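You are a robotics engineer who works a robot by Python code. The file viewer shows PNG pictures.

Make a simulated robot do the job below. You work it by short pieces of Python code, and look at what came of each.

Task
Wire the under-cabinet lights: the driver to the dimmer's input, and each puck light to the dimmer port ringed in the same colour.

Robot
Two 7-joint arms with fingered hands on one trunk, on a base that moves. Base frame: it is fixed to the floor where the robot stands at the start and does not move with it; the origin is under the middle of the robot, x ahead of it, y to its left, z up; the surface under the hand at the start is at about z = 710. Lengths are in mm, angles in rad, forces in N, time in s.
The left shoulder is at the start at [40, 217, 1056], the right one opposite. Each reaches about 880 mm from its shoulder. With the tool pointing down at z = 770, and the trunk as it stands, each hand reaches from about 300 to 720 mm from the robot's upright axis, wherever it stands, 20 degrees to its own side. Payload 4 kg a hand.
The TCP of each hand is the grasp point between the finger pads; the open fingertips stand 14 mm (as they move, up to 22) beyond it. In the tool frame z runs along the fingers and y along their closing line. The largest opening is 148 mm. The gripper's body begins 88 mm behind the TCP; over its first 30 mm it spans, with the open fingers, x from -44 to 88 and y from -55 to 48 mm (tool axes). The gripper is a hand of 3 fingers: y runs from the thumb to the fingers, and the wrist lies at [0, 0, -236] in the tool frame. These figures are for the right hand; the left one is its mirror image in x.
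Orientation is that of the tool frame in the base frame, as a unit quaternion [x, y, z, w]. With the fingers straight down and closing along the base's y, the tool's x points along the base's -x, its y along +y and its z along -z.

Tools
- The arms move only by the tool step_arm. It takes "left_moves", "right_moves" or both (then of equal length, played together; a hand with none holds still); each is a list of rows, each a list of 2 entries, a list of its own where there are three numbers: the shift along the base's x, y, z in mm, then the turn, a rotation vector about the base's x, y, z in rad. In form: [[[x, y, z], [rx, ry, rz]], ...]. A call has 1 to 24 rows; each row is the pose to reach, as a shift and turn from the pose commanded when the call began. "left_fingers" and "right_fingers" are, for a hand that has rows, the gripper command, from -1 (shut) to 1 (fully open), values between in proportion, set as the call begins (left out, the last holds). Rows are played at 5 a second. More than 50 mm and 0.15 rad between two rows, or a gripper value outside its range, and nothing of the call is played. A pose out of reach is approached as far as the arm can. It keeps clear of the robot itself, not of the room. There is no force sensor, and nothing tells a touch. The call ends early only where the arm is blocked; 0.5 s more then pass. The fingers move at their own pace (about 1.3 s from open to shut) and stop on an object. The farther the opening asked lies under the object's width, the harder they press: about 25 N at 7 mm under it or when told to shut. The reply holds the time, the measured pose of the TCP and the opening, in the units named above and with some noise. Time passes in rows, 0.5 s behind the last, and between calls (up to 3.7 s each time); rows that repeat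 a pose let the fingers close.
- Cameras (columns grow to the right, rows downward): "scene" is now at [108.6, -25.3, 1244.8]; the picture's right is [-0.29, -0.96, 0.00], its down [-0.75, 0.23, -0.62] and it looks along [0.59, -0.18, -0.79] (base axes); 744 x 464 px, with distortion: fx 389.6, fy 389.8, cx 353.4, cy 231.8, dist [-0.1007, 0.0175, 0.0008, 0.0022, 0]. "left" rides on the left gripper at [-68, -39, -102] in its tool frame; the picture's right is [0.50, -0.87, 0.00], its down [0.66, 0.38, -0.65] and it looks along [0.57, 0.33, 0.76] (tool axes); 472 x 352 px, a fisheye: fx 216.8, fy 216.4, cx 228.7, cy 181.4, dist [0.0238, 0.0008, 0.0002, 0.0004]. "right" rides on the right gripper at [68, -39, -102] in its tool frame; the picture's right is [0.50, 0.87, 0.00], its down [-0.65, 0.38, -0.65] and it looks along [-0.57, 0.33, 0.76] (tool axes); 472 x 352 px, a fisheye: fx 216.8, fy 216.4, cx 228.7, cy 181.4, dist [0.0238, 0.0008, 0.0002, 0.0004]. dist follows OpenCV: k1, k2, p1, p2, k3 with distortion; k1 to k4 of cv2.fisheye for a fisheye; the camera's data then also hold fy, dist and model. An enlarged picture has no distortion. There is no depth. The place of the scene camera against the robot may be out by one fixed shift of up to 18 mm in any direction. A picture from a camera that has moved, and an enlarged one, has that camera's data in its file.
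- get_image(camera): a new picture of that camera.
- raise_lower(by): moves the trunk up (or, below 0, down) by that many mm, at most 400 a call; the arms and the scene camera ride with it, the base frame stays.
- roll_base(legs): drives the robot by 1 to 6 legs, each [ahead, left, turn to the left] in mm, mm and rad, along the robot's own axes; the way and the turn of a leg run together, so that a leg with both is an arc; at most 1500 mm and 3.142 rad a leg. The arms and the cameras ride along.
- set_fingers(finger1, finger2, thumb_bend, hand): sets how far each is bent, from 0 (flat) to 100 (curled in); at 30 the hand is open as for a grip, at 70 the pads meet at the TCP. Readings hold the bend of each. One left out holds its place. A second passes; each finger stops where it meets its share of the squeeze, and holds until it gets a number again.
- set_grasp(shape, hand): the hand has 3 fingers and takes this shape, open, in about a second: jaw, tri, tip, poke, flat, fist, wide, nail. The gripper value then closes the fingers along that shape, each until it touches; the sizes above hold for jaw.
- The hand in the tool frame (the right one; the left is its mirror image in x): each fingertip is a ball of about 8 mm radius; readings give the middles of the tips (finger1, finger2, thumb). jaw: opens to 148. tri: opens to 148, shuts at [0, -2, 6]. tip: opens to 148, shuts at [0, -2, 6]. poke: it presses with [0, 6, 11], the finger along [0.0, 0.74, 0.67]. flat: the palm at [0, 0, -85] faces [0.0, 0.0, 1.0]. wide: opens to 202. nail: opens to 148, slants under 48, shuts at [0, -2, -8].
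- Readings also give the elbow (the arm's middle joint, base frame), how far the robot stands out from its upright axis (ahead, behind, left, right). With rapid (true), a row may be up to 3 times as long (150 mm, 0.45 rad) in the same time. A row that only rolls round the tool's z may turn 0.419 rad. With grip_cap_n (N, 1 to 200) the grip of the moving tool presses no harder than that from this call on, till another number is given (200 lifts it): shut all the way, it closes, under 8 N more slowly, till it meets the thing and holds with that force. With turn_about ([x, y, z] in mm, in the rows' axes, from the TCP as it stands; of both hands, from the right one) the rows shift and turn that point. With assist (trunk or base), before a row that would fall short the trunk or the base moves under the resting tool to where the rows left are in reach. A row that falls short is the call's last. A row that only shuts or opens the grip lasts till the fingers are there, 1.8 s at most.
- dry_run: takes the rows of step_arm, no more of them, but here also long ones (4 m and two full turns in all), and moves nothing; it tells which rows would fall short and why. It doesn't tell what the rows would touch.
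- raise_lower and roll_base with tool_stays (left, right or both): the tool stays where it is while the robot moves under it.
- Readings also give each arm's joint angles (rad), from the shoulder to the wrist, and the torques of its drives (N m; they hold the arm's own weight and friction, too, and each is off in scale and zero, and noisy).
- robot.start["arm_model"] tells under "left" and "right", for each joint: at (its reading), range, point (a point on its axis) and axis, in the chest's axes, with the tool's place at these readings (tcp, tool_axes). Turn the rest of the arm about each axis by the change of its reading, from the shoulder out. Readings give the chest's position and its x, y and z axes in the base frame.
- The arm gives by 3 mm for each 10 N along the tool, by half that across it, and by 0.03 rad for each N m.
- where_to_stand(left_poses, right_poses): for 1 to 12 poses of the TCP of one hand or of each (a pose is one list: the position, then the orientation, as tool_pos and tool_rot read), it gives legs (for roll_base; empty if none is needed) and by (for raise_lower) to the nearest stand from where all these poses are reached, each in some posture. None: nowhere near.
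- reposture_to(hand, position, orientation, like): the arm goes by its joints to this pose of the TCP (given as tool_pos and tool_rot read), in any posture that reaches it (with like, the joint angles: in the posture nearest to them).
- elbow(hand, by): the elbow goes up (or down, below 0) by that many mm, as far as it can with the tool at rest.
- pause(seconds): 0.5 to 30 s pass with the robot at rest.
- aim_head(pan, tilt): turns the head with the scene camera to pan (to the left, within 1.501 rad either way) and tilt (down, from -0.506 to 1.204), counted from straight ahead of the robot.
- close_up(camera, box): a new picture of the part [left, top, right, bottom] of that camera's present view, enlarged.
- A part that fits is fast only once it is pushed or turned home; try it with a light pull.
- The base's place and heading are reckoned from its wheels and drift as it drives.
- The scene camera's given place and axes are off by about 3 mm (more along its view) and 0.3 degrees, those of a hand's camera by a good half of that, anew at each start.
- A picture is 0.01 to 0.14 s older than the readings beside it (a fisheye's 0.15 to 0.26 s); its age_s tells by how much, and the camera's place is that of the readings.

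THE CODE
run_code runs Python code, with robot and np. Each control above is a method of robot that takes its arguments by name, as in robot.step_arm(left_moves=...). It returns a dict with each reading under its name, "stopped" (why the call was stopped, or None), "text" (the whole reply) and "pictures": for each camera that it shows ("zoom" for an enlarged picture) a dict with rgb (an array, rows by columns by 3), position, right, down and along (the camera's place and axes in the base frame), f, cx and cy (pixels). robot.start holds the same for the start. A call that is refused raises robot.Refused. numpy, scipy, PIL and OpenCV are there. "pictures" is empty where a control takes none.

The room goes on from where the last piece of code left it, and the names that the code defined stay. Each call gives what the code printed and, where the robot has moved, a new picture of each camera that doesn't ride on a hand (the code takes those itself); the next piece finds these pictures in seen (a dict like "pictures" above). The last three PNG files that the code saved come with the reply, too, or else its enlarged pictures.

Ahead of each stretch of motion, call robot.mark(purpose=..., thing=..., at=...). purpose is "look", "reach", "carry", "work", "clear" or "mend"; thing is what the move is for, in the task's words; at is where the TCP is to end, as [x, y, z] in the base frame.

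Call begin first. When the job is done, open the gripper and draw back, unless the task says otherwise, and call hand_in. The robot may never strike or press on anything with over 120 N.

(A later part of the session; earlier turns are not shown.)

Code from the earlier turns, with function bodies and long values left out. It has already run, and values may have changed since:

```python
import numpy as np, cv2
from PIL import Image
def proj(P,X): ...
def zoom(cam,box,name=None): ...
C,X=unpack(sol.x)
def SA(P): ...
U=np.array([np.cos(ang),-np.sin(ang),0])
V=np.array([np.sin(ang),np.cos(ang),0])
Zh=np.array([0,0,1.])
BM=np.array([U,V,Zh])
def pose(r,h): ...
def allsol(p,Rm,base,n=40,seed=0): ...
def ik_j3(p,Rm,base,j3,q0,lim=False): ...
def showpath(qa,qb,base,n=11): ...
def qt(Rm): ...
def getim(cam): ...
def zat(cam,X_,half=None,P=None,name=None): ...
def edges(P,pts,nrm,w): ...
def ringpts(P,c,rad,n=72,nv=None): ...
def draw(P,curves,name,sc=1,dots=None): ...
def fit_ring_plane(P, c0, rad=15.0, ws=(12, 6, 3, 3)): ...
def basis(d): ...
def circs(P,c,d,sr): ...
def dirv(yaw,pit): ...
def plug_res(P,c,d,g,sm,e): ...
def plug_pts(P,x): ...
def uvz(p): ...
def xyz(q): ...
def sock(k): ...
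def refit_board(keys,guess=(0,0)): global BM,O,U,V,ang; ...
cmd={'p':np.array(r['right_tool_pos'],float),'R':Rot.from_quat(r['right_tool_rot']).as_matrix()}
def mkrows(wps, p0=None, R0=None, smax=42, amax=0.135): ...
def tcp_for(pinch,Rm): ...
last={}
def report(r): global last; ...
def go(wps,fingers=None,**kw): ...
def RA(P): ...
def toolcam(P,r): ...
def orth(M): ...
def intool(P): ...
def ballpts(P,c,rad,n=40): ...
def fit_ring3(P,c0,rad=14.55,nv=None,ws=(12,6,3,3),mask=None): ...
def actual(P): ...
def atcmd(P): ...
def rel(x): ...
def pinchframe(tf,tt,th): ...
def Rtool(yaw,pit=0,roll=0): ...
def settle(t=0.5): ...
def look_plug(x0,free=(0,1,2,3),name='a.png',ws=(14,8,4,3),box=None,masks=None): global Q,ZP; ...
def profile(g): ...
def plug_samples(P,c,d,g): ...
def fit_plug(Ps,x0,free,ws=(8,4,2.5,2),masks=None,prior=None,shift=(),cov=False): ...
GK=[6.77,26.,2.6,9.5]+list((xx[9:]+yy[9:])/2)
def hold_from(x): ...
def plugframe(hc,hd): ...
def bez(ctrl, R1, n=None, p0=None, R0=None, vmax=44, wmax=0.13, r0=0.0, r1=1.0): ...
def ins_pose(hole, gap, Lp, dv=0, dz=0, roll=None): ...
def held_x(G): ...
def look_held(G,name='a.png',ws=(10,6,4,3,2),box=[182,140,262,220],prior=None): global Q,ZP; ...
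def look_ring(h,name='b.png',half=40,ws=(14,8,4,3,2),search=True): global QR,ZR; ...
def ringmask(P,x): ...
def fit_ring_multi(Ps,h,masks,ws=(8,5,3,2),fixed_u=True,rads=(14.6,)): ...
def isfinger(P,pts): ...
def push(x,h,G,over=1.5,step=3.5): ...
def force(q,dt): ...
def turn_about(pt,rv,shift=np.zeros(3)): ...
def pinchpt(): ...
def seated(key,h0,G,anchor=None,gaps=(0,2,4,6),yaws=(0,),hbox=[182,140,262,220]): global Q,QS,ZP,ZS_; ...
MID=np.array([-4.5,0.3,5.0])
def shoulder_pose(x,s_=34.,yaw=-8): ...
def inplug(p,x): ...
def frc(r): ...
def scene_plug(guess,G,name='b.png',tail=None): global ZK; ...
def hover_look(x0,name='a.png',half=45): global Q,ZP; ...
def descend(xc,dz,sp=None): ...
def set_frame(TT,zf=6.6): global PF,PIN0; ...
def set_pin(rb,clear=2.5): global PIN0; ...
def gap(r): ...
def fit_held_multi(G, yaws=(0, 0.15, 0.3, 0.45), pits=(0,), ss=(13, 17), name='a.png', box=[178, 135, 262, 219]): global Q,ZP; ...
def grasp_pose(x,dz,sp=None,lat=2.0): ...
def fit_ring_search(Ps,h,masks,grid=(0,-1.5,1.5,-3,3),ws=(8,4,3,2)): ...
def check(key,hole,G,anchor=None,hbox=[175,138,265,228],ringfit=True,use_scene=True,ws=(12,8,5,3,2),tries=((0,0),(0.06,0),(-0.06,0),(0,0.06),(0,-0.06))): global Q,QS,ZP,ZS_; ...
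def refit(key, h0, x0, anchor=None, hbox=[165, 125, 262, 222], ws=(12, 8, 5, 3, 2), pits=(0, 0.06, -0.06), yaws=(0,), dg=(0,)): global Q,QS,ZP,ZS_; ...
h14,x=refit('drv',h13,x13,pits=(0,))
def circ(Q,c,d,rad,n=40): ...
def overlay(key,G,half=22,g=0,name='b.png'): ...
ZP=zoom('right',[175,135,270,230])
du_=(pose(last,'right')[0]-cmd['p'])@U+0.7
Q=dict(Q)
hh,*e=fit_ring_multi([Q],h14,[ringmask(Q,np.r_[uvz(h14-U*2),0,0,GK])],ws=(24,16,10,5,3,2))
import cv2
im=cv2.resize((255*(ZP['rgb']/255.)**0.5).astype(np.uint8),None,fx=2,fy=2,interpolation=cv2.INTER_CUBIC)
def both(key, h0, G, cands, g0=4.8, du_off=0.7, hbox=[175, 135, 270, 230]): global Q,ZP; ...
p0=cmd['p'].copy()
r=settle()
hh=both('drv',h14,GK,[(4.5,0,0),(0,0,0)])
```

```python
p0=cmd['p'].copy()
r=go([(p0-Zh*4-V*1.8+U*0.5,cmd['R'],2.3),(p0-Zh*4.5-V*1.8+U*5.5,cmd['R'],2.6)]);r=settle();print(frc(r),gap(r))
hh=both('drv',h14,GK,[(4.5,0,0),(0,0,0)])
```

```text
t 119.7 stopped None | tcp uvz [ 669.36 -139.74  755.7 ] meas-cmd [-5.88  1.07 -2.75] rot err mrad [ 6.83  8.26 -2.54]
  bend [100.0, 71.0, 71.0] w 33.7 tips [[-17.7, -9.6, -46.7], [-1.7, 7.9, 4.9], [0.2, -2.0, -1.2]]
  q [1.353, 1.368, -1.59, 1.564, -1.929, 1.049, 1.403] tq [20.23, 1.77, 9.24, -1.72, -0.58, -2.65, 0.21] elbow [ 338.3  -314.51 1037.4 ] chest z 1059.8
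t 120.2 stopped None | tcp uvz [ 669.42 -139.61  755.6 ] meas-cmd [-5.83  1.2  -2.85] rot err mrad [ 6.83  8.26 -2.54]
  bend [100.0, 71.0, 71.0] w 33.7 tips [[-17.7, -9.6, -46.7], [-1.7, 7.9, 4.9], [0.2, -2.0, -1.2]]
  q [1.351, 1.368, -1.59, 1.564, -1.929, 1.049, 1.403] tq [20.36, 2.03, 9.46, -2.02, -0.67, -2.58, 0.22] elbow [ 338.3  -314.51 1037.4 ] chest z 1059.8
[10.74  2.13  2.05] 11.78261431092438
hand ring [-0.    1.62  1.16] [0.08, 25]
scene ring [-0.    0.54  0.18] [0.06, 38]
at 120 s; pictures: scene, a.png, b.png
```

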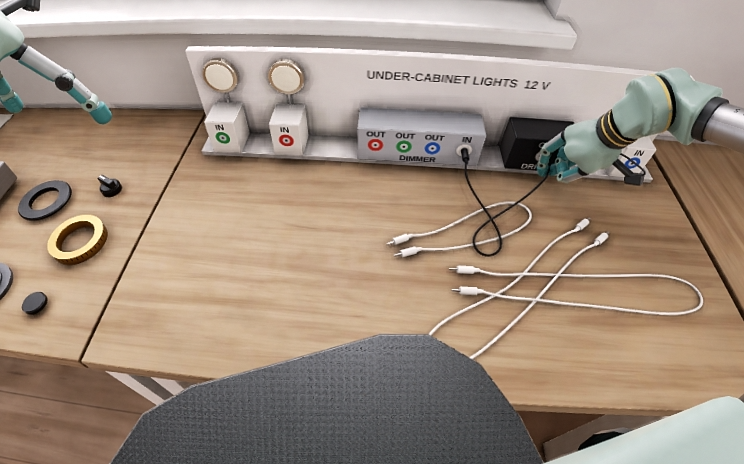

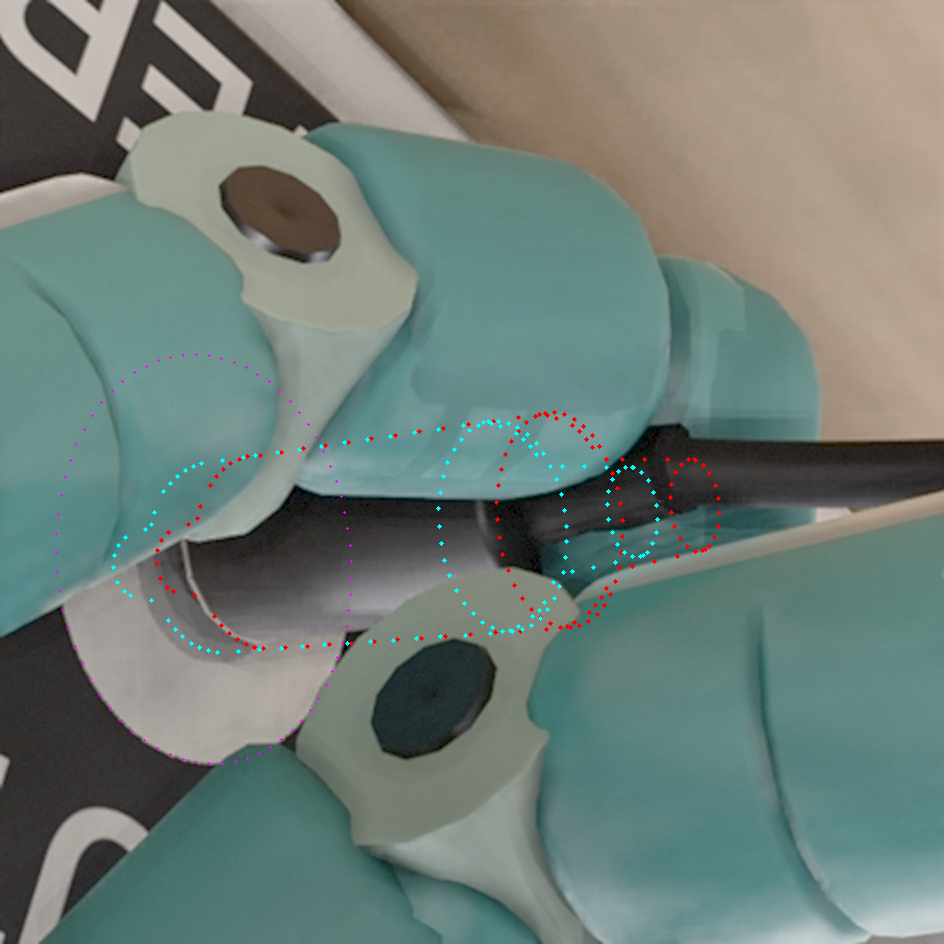

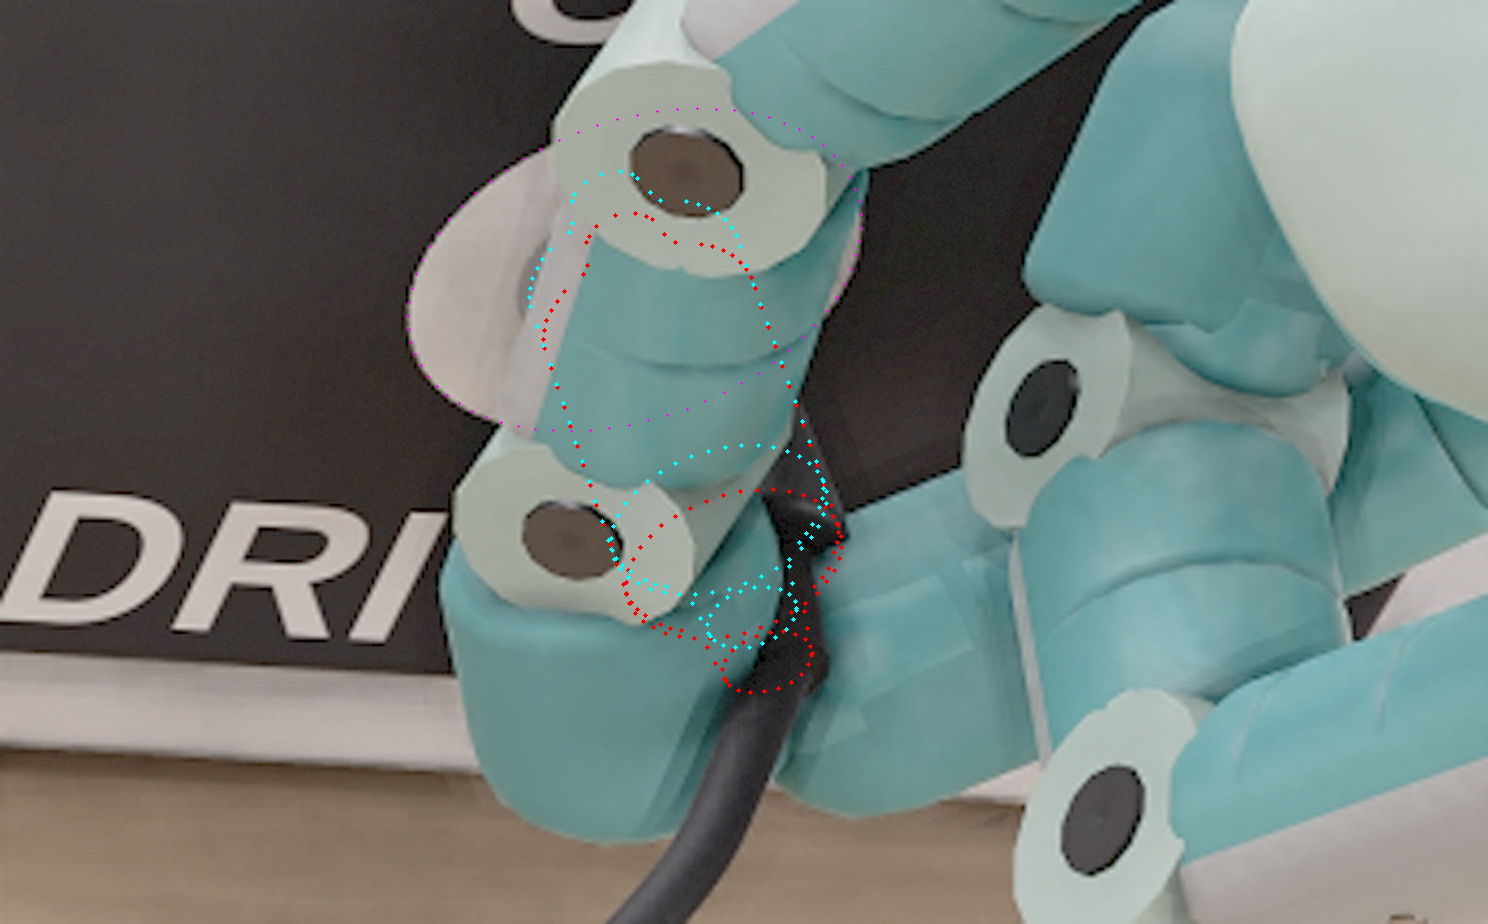

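```python
p0=cmd['p'].copy()
r=go([(p0+Zh*2.5+V*1.2+U*5,cmd['R'],2.0)]);r=settle();print(frc(r),gap(r))
hh=both('drv',h14,GK,[(4.5,0,0),(0,0,0)])
```

```text
t 121.1 stopped None | tcp uvz [ 673.23 -139.17  757.  ] meas-cmd [-7.02  0.45 -3.95] rot err mrad [ 7.22  8.46 -4.49]
  bend [100.0, 71.0, 71.0] w 33.7 tips [[-17.7, -9.6, -46.7], [-1.7, 7.9, 4.9], [0.2, -2.0, -1.2]]
  q [1.356, 1.358, -1.587, 1.548, -1.925, 1.059, 1.393] tq [23.07, 1.53, 9.96, -2.3, -0.77, -3.08, 0.14] elbow [ 341.61 -309.85 1035.9 ] chest z 1059.8
t 121.6 stopped None | tcp uvz [ 673.23 -139.17  757.  ] meas-cmd [-7.02  0.45 -3.95] rot err mrad [ 7.22  8.46 -4.49]
  bend [100.0, 71.0, 71.0] w 33.7 tips [[-17.7, -9.6, -46.7], [-1.7, 7.9, 4.9], [0.2, -2.0, -1.2]]
  q [1.356, 1.356, -1.587, 1.546, -1.925, 1.061, 1.391] tq [23.01, 1.32, 10.57, -2.72, -0.87, -3.35, 0.22] elbow [ 340.23 -309.1  1034.8 ] chest z 1059.6
[14.22  2.88  3.28] 11.78261431092438
hand ring [0.   2.41 1.85] [0.09, 22]
scene ring [-0.    0.63  0.18] [0.11, 54]
at 122 s; pictures: scene, a.png, b.png
```

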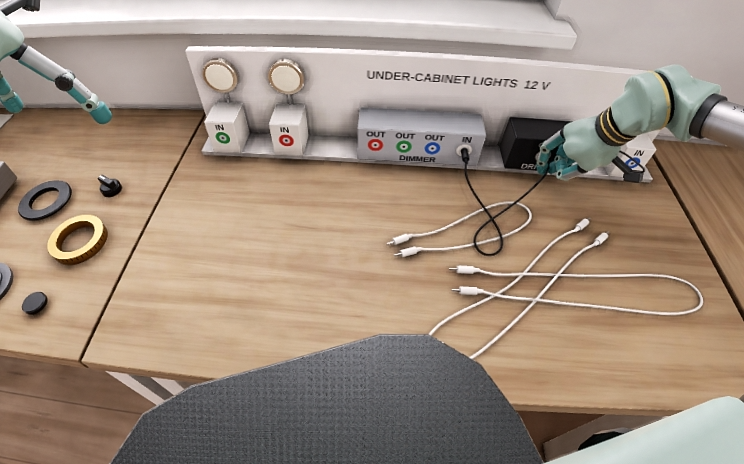

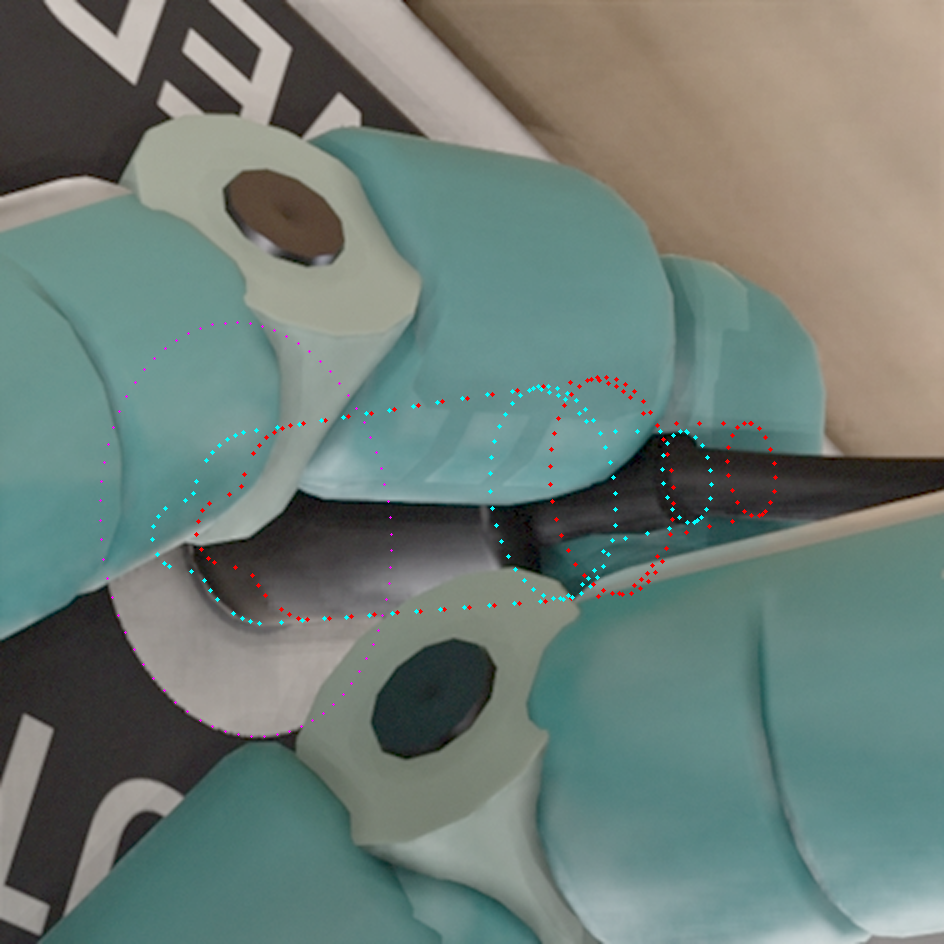

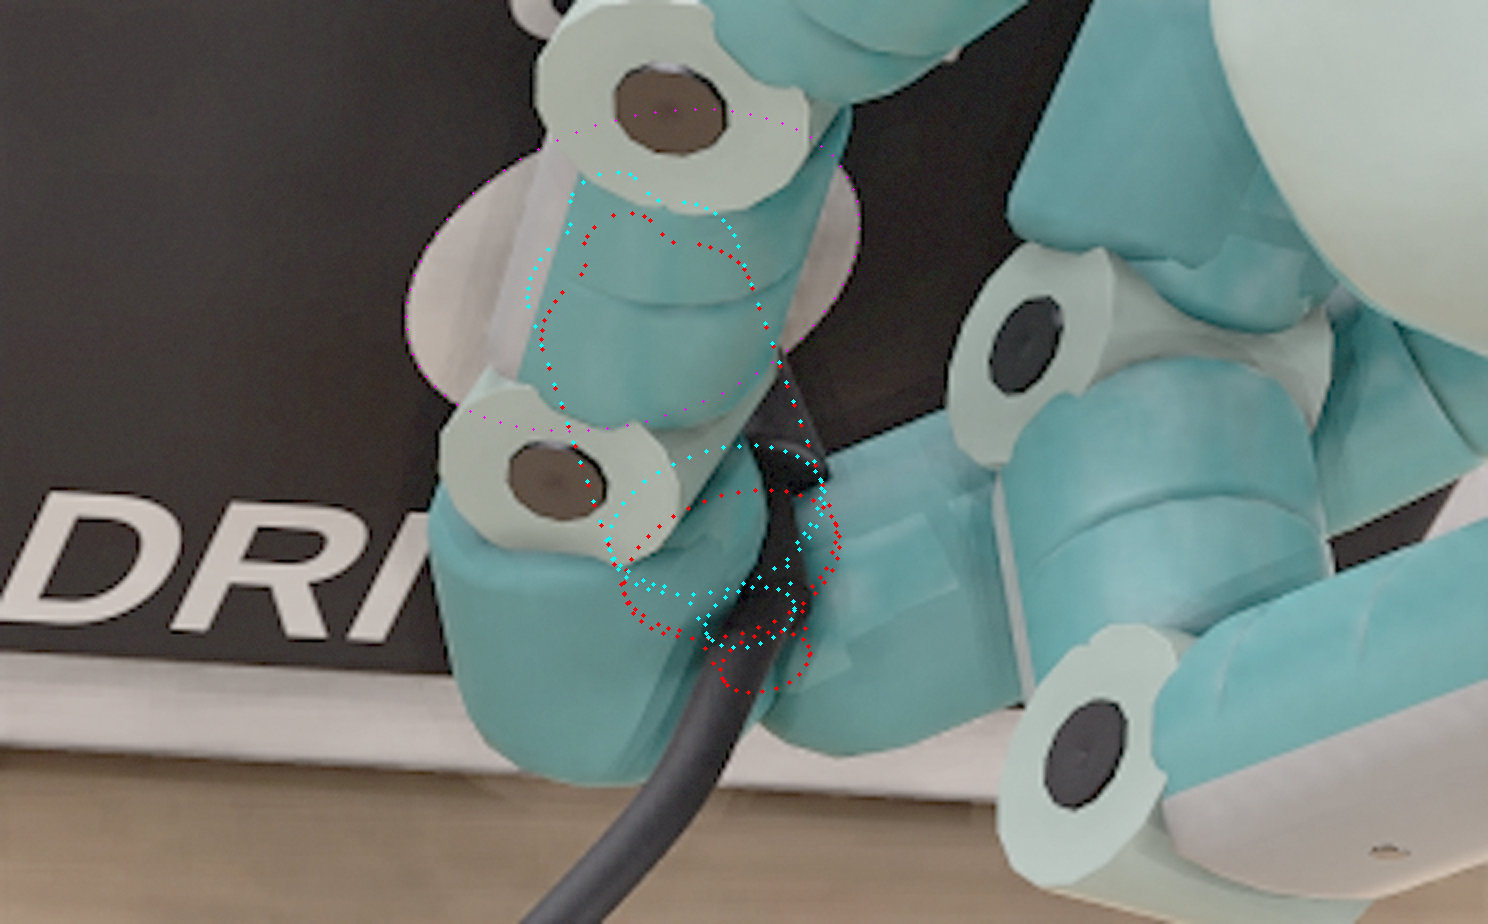

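```python
peff=cmd['p']+U*((pose(last,'right')[0]-cmd['p'])@U+0.7)
SHO=cmd['R'].T@(hh-U*26-peff);RCR=BM@cmd['R']
print('shoulder centre in tool',SHO,'MID rel shoulder (uvz)',(cmd['R']@(MID-SHO))@BM.T)
for nm,t in [('f2',last['right_fingertips'][1]),('th',last['right_fingertips'][2])]: print(nm,(cmd['R']@(np.array(t)-SHO))@BM.T)
p0=cmd['p'].copy()
robot.mark(purpose='clear',thing='black driver cable, plug in the driver output',at=[float(v) for v in p0-U*14-Zh*3.5])
r=go([(p0-U*14-Zh*3.5,cmd['R'],5)]);print(frc(r),gap(r))
r=robot.set_fingers(finger2=60,thumb_bend=57,hand='right');report(r);r=settle();print(frc(r))
h15,x=refit('drv',h14,np.r_[uvz(h14-U*0.3),0,0,GK],pits=(0,),dg=(0,-3))
```

```text
shoulder centre in tool [-7.09  5.96 -3.98] MID rel shoulder (uvz) [ 3.91 -4.25 -9.27]
f2 [ -1.91   1.29 -10.31]
th [-1.11 -9.52 -5.69]
t 122.9 stopped None | tcp uvz [ 664.63 -136.25  756.8 ] meas-cmd [-1.62  3.36 -0.65] rot err mrad [ 8.11 -0.23 -1.05]
  bend [100.0, 70.0, 70.0] w 35.1 tips [[-17.7, -9.6, -46.7], [-6.1, 4.5, 5.9], [0.3, -4.0, 0.6]]
  q [1.346, 1.382, -1.583, 1.599, -1.95, 1.042, 1.435] tq [14.08, 4.23, 6.32, -0.03, 0.0, 0.18, 0.08] elbow [ 335.54 -317.55 1037.9 ] chest z 1059.8
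[-2.73 -1.56  1.14] 11.88696765369537
t 124.4 stopped None | tcp uvz [ 664.54 -137.91  757.1 ] meas-cmd [-1.71  1.71 -0.35] rot err mrad [ 8.51 -0.04 -3.  ]
  bend [100.0, 59.0, 58.0] w 36.0 tips [[-17.7, -9.6, -46.7], [-25.0, 14.1, 6.0], [0.2, -24.9, -1.5]]
  q [1.346, 1.384, -1.583, 1.6, -1.95, 1.042, 1.435] tq [14.87, 2.31, 6.75, 0.14, 0.02, -0.39, 0.15] elbow [ 335.17 -313.4  1037.1 ] chest z 1059.8
t 124.9 stopped None | tcp uvz [ 664.44 -137.94  756.9 ] meas-cmd [-1.8   1.67 -0.55] rot err mrad [ 4.91  3.09 -3.47]
  bend [100.0, 60.0, 57.0] w 35.2 tips [[-17.7, -9.6, -46.7], [-23.2, 13.4, 6.1], [0.2, -24.9, -1.5]]
  q [1.346, 1.384, -1.583, 1.602, -1.95, 1.044, 1.435] tq [14.73, 2.68, 6.43, 0.07, -0.06, -0.27, 0.22] elbow [ 335.17 -313.4  1037.1 ] chest z 1059.8
[ 0.3   0.16 -0.78]
ring by hand cam [ 0.    0.74 -0.54] [0.09, 80]
ring by scene [ 0.    0.59 -0.  ] [0.05, 40]
  cand 101 FRONT-HOLE [-0.69  0.27  0.3 ] yaw,pitch [ 0.83 -3.82] (0.34, 95)
  cand 101 FRONT-HOLE [-0.76  0.25  0.32] yaw,pitch [ 0.72 -3.78] (0.34, 95)
  f2 [-19.24  17.06  -4.86]
  th [-23.45 -28.11  -8.61]
  MID [-28.34  -2.43 -12.59]
at 125 s; pictures: scene, a.png, b.png
```

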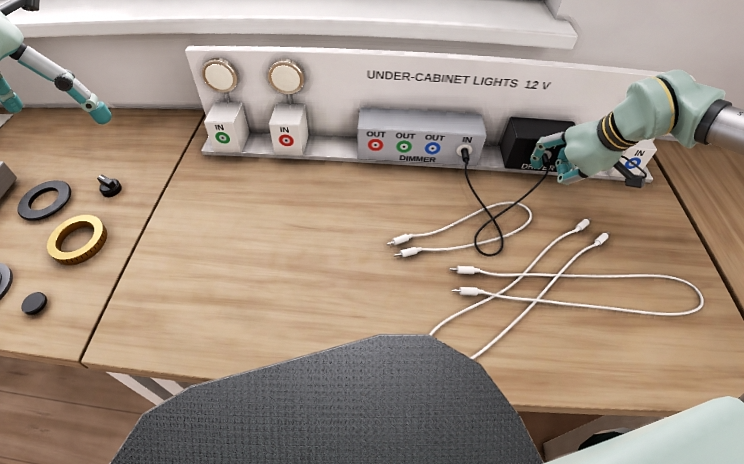

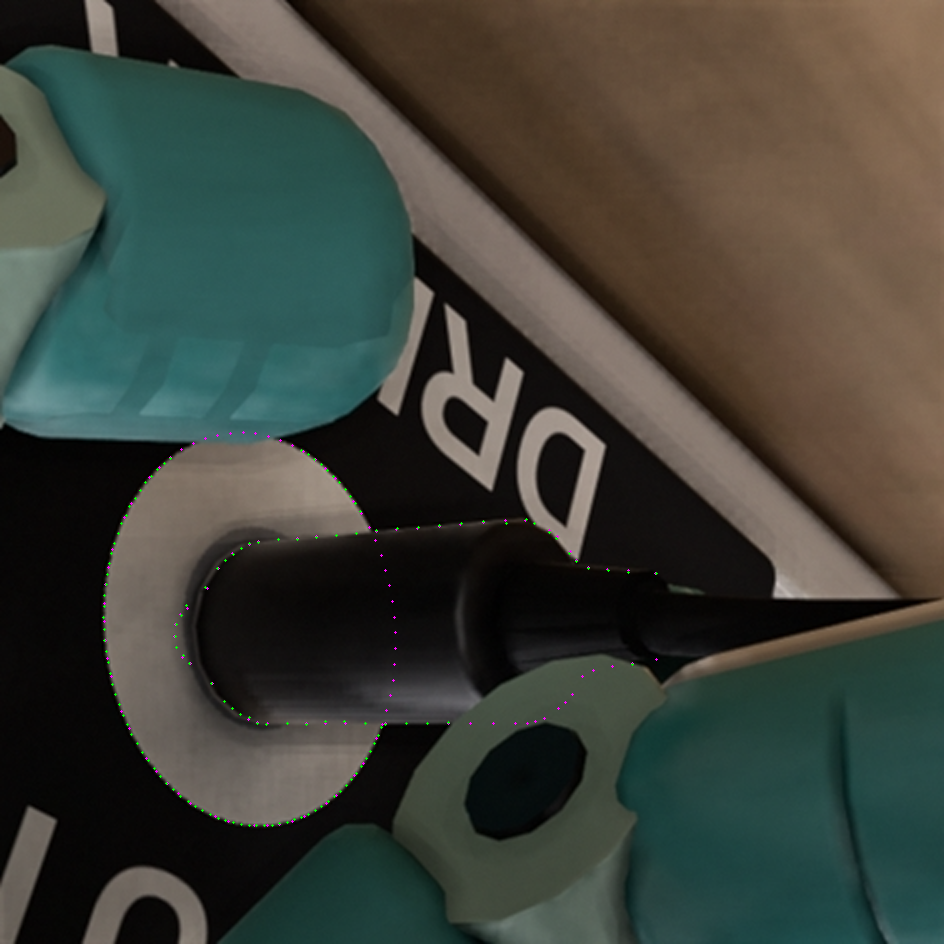

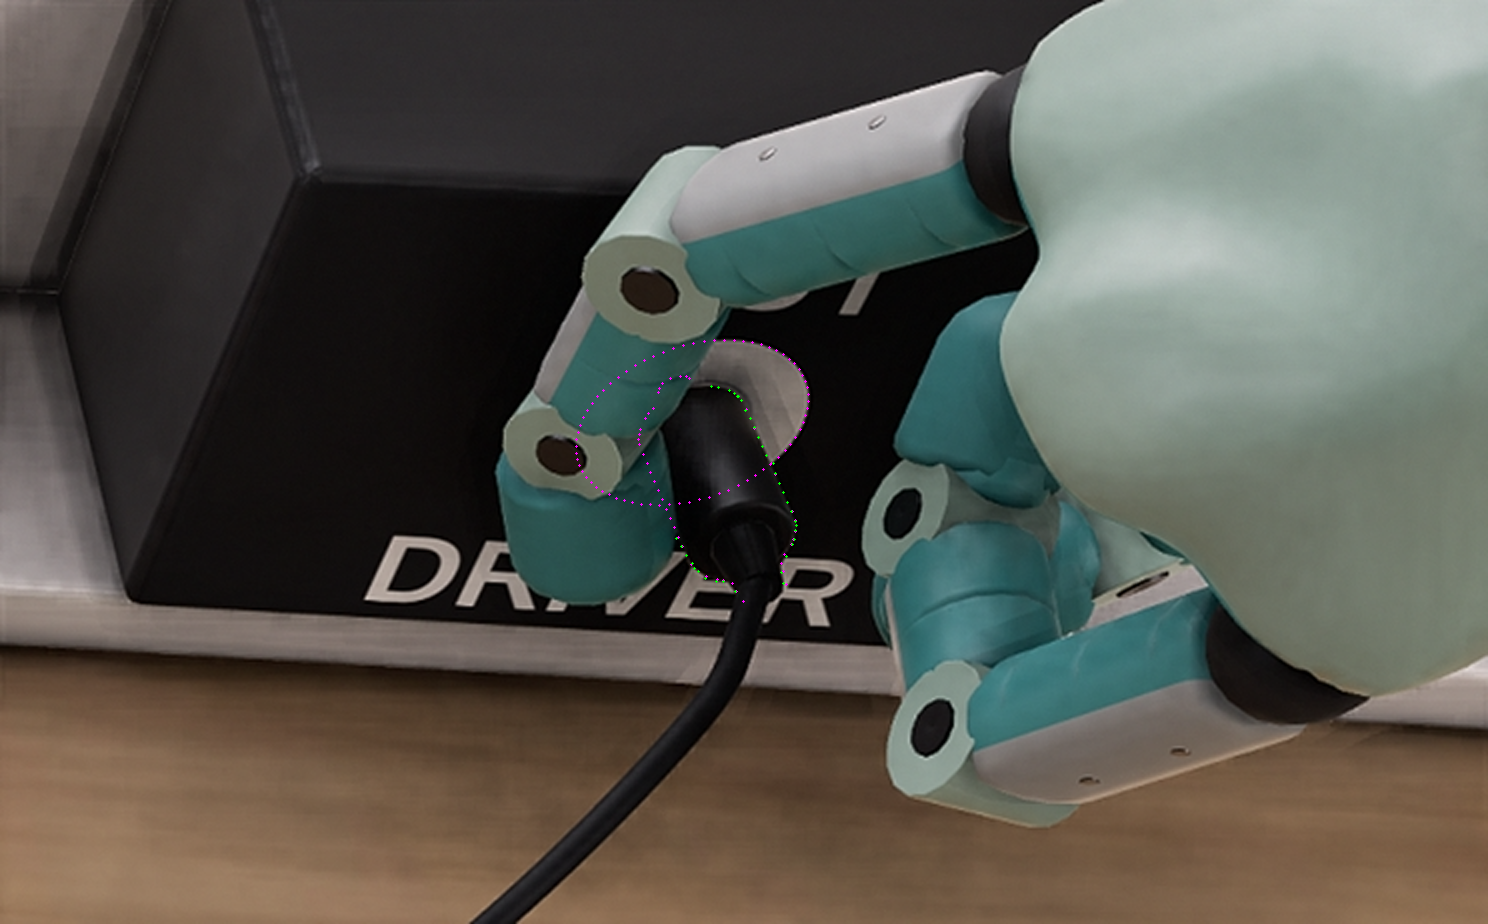

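```python
def cradle(sh,off,yaw=-5):
    Rm=Rtool(np.radians(yaw));return sh+np.array(off,float)@BM-Rm@MID,Rm
sh=h15-U*26
pA,RA=cradle(sh,(-8,-3.3,-10.3));print((pA-cmd['p'])@BM.T)
robot.mark(purpose='mend',thing='black driver cable, press the plug fully home in the driver output',at=[float(v) for v in cradle(sh,(10,-2.5,-7))[0]])
r=go([(pA,RA,6)])
r=robot.set_fingers(finger2=70,thumb_bend=70,hand='right');report(r);print(gap(r))
r=go([cradle(sh,(-2,-3.3,-9.3))+(4,),cradle(sh,(9.5,-2.5,-7.2))+(3,)]);r=settle();print(frc(r),gap(r))
hh=both('drv',h15,GK,[(2,0,0),(0,0,0)])
```

```text
[-4.23 -0.72  0.08]
t 125.7 stopped None | tcp uvz [ 660.82 -138.32  756.4 ] meas-cmd [-1.19  2.02 -1.12] rot err mrad [ 4.91  3.09 -3.47]
  bend [100.0, 60.0, 57.0] w 34.7 tips [[-17.7, -9.6, -46.7], [-23.2, 13.4, 6.1], [0.2, -24.9, -1.5]]
  q [1.342, 1.396, -1.583, 1.618, -1.955, 1.04, 1.443] tq [14.66, 2.82, 5.98, 0.64, 0.03, -0.45, 0.16] elbow [ 331.1  -321.27 1036.7 ] chest z 1059.8
t 127.0 stopped None | tcp uvz [ 661.01 -137.7   755.9 ] meas-cmd [-1.01  2.64 -1.62] rot err mrad [ 4.91  3.09 -3.47]
  bend [100.0, 68.0, 72.0] w 35.0 tips [[-17.7, -9.6, -46.7], [-10.3, 5.3, 7.4], [0.1, -1.9, -0.5]]
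  q [1.342, 1.395, -1.583, 1.618, -1.955, 1.04, 1.445] tq [14.88, 3.29, 7.1, 0.11, -0.16, -0.28, 0.17] elbow [ 328.93 -316.11 1038.4 ] chest z 1059.8
14.913416778190033
t 128.9 stopped None | tcp uvz [ 671.7  -139.13  757.9 ] meas-cmd [-7.81  0.41 -2.72] rot err mrad [ 7.64  6.49 -2.57]
  bend [100.0, 69.0, 76.0] w 34.7 tips [[-17.7, -9.6, -46.7], [-3.2, 10.4, 6.1], [-0.7, 0.7, -1.1]]
  q [1.347, 1.36, -1.574, 1.552, -1.927, 1.061, 1.391] tq [23.84, 1.59, 10.71, -3.42, -0.96, -3.36, 0.3] elbow [ 340.9  -311.31 1033.5 ] chest z 1058.8
t 129.6 stopped None | tcp uvz [ 673.02 -137.85  757.2 ] meas-cmd [-6.49  1.69 -3.42] rot err mrad [ 5.62  9.85 -0.56]
  bend [100.0, 69.0, 74.0] w 33.4 tips [[-17.7, -9.6, -46.7], [-5.5, 12.3, 6.8], [0.0, 0.7, -2.1]]
  q [1.347, 1.358, -1.576, 1.55, -1.927, 1.061, 1.389] tq [24.19, 2.47, 10.85, -2.84, -1.09, -3.51, 0.36] elbow [ 340.98 -310.96 1035.5 ] chest z 1058.7
[14.49  1.76  4.99] 15.62113952309498
hand ring [0.   0.45 2.41] [0.08, 23]
scene ring [0.   0.53 0.12] [0.08, 48]
at 130 s; pictures: scene, a.png, b.png
```

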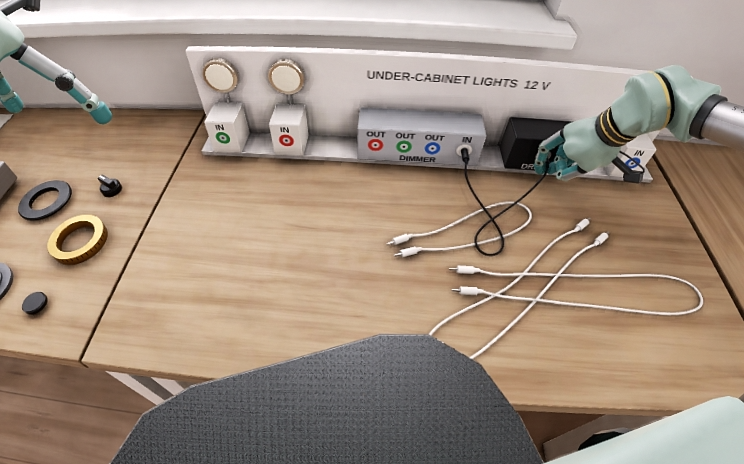

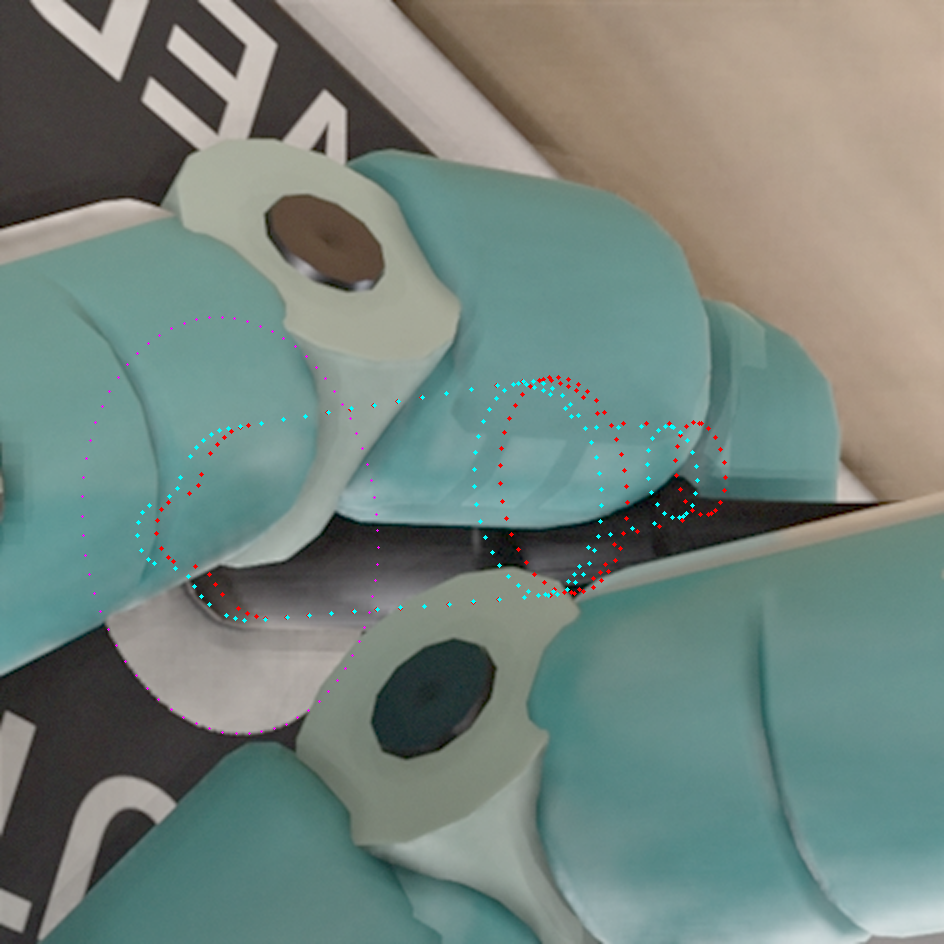

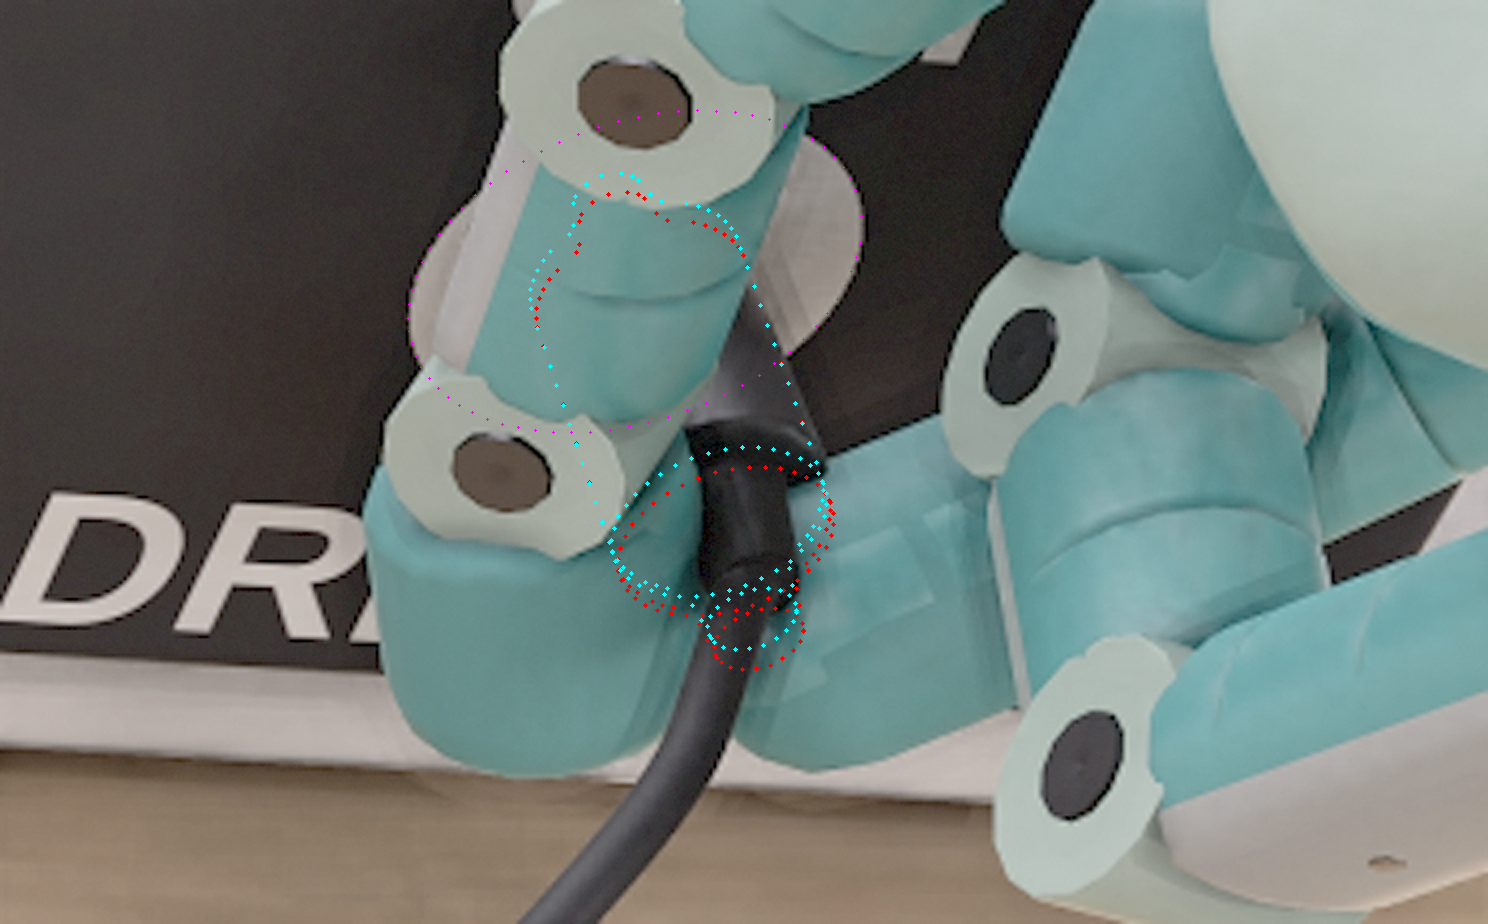

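```python
r=go([(cmd['p']-Zh*4.8-V*1.0,cmd['R'],2.5)]);r=settle();print(frc(r),gap(r))
hh=both('drv',h15,GK,[(2,0,0),(0,0,0)])
```

```text
t 130.6 stopped None | tcp uvz [ 674.69 -137.18  752.4 ] meas-cmd [-4.82  3.36 -3.42] rot err mrad [8.62 6.92 1.76]
  bend [100.0, 66.0, 68.0] w 30.2 tips [[-17.7, -9.6, -46.7], [-12.0, 6.2, 7.6], [0.4, -2.9, -5.4]]
  q [1.337, 1.353, -1.576, 1.543, -1.923, 1.047, 1.393] tq [21.42, 3.61, 9.65, -3.58, -1.33, -2.69, 0.36] elbow [ 343.69 -306.97 1035.1 ] chest z 1059.3
t 131.1 stopped None | tcp uvz [ 674.86 -137.33  752.2 ] meas-cmd [-4.66  3.21 -3.62] rot err mrad [ 7.25  6.3  -0.62]
  bend [100.0, 66.0, 68.0] w 29.7 tips [[-17.7, -9.6, -46.7], [-12.0, 6.2, 7.6], [0.0, -2.3, -4.9]]
  q [1.335, 1.353, -1.576, 1.543, -1.923, 1.045, 1.393] tq [21.7, 4.62, 9.36, -3.87, -1.12, -2.44, 0.21] elbow [ 343.69 -306.97 1035.1 ] chest z 1059.3
[ 9.92 -1.76  4.39] 19.300259065618782
hand ring [ 0.   -1.06  2.43] [0.07, 22]
scene ring [-0.    0.6   0.01] [0.06, 36]
at 131 s; pictures: scene, a.png, b.png
```

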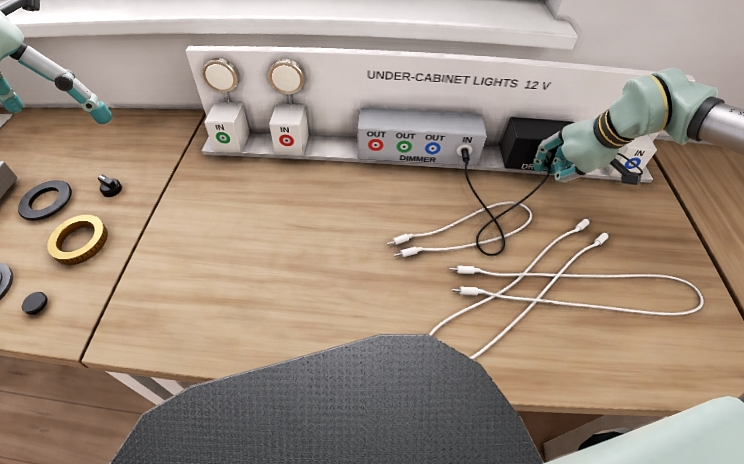

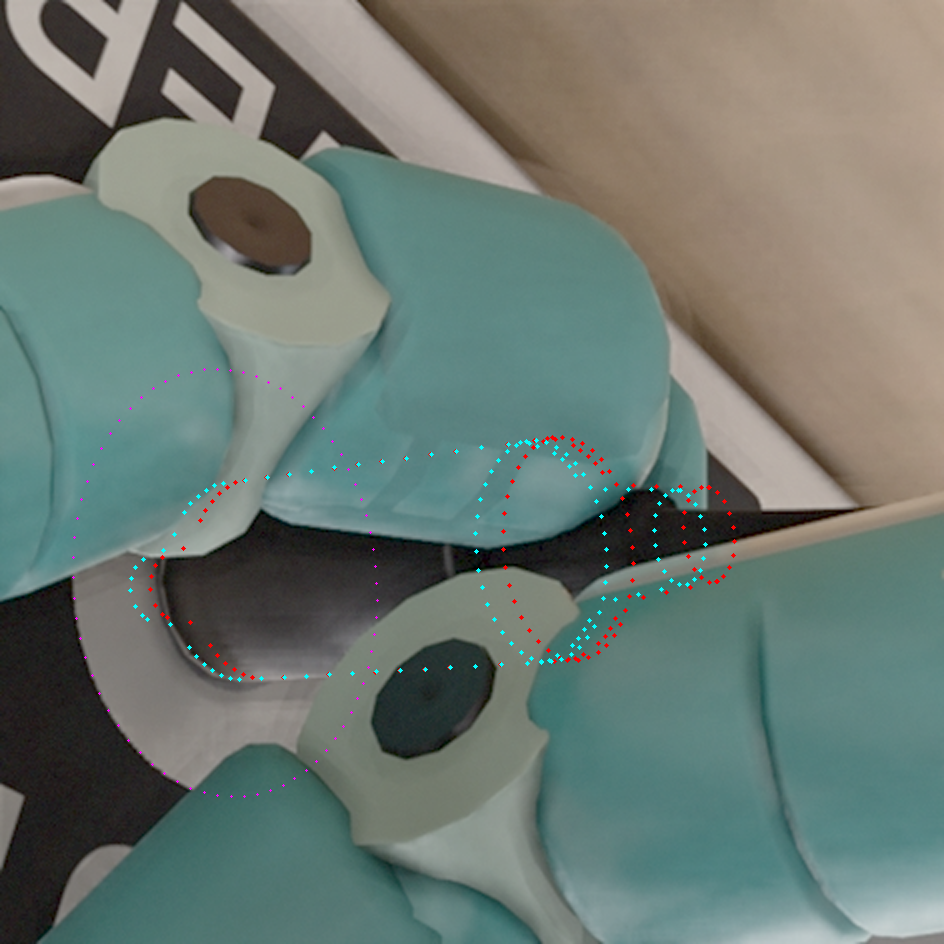

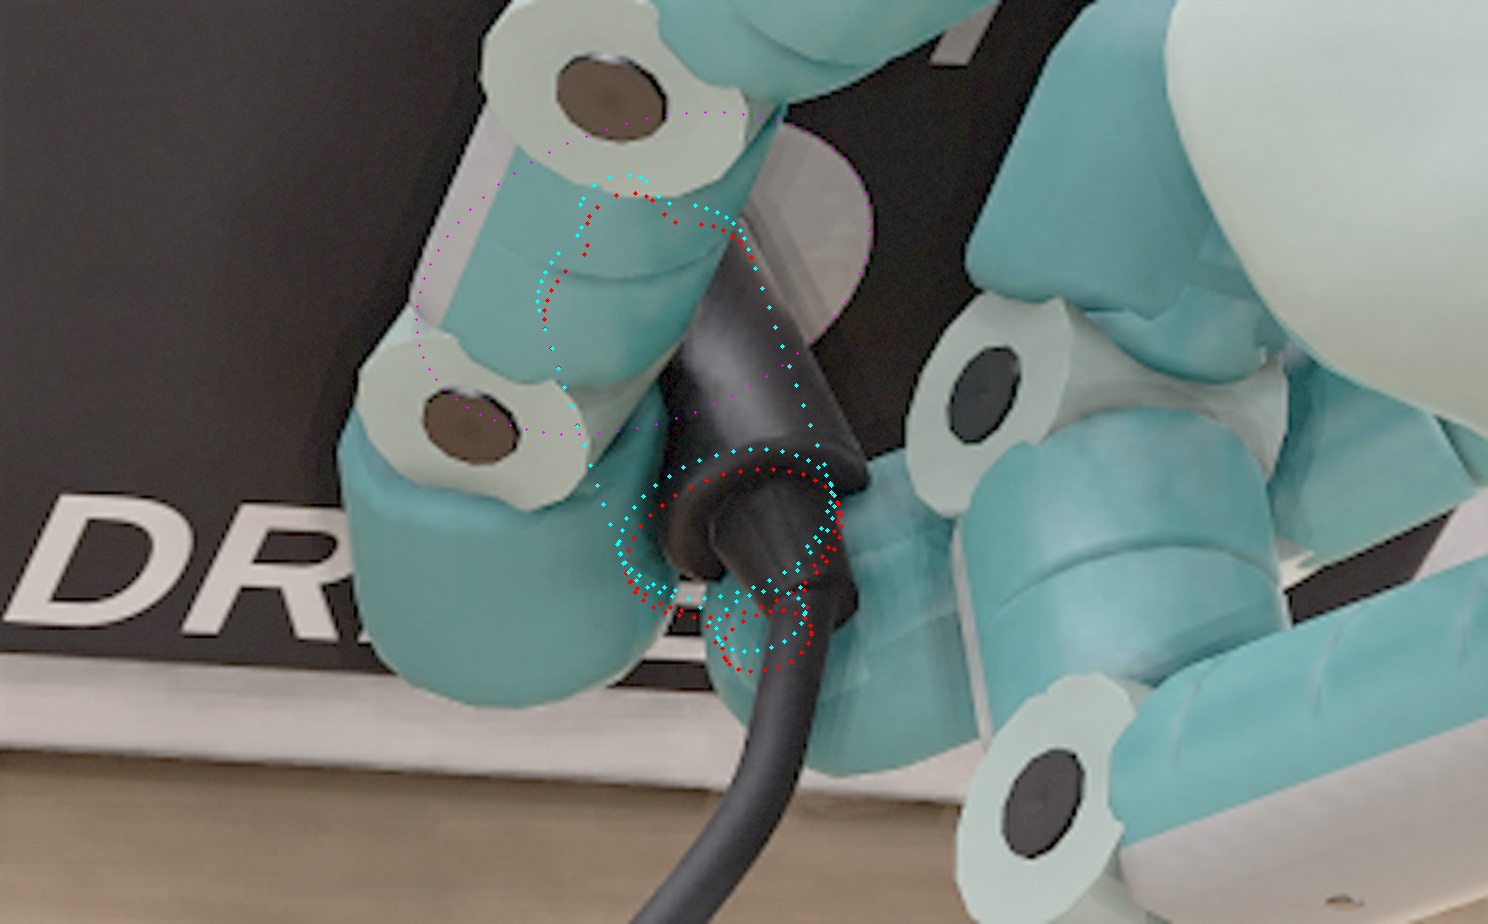

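```python
p0=cmd['p'].copy()
r=go([(p0-U*9+V*2-Zh*1.5,cmd['R'],4.6),(p0-U*24+V*2-Zh*0.5,cmd['R'],6)]);r=settle();print(frc(r),gap(r))
h16,x=refit('drv',h15,np.r_[uvz(h15-U*0.5),0.04,-0.04,GK],pits=(0,0.04),yaws=(0,-.04,.04),hbox=[150,130,250,230])
```

```text
t 132.9 stopped None | tcp uvz [ 654.25 -136.42  752.8 ] meas-cmd [-1.27  2.11 -2.52] rot err mrad [ 8.11 -0.23 -1.05]
  bend [100.0, 69.0, 73.0] w 33.9 tips [[-17.7, -9.6, -46.7], [-11.4, -0.8, 7.0], [-0.5, -1.3, -0.7]]
  q [1.323, 1.405, -1.574, 1.649, -1.976, 1.031, 1.477] tq [13.52, 3.87, 6.27, 0.04, -0.03, 0.04, 0.12] elbow [ 327.7  -318.97 1038.7 ] chest z 1059.0
t 133.4 stopped None | tcp uvz [ 654.01 -136.63  752.7 ] meas-cmd [-1.51  1.91 -2.62] rot err mrad [ 4.91  3.09 -3.47]
  bend [100.0, 69.0, 72.0] w 33.9 tips [[-17.7, -9.6, -46.7], [-11.4, -0.8, 7.0], [-0.5, -1.3, -0.7]]
  q [1.323, 1.405, -1.574, 1.649, -1.974, 1.031, 1.475] tq [14.93, 3.58, 6.41, -0.08, -0.03, 0.01, 0.16] elbow [ 327.7  -318.97 1038.7 ] chest z 1059.0
[-1.71 -1.05  0.9 ] 13.354774427147769
ring by hand cam [-0.   -1.08  1.56] [0.09, 45]
ring by scene [0.   0.52 0.08] [0.05, 49]
  cand 46 FRONT-HOLE [-0.4  -0.43  1.01] yaw,pitch [ 4.75 -1.05] (0.35, 44)
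  cand 46 FRONT-HOLE [-0.41 -0.44  1.02] yaw,pitch [ 4.73 -1.02] (0.35, 44)
  cand 45 FRONT-HOLE [-0.41 -0.44  1.02] yaw,pitch [ 4.73 -0.99] (0.4, 45)
  f2 [-32.73   5.08 -14.55]
  th [-44.67  -0.53 -12.46]
  MID [-39.67   3.33 -15.81]
at 133 s; pictures: scene, a.png, b.png
```

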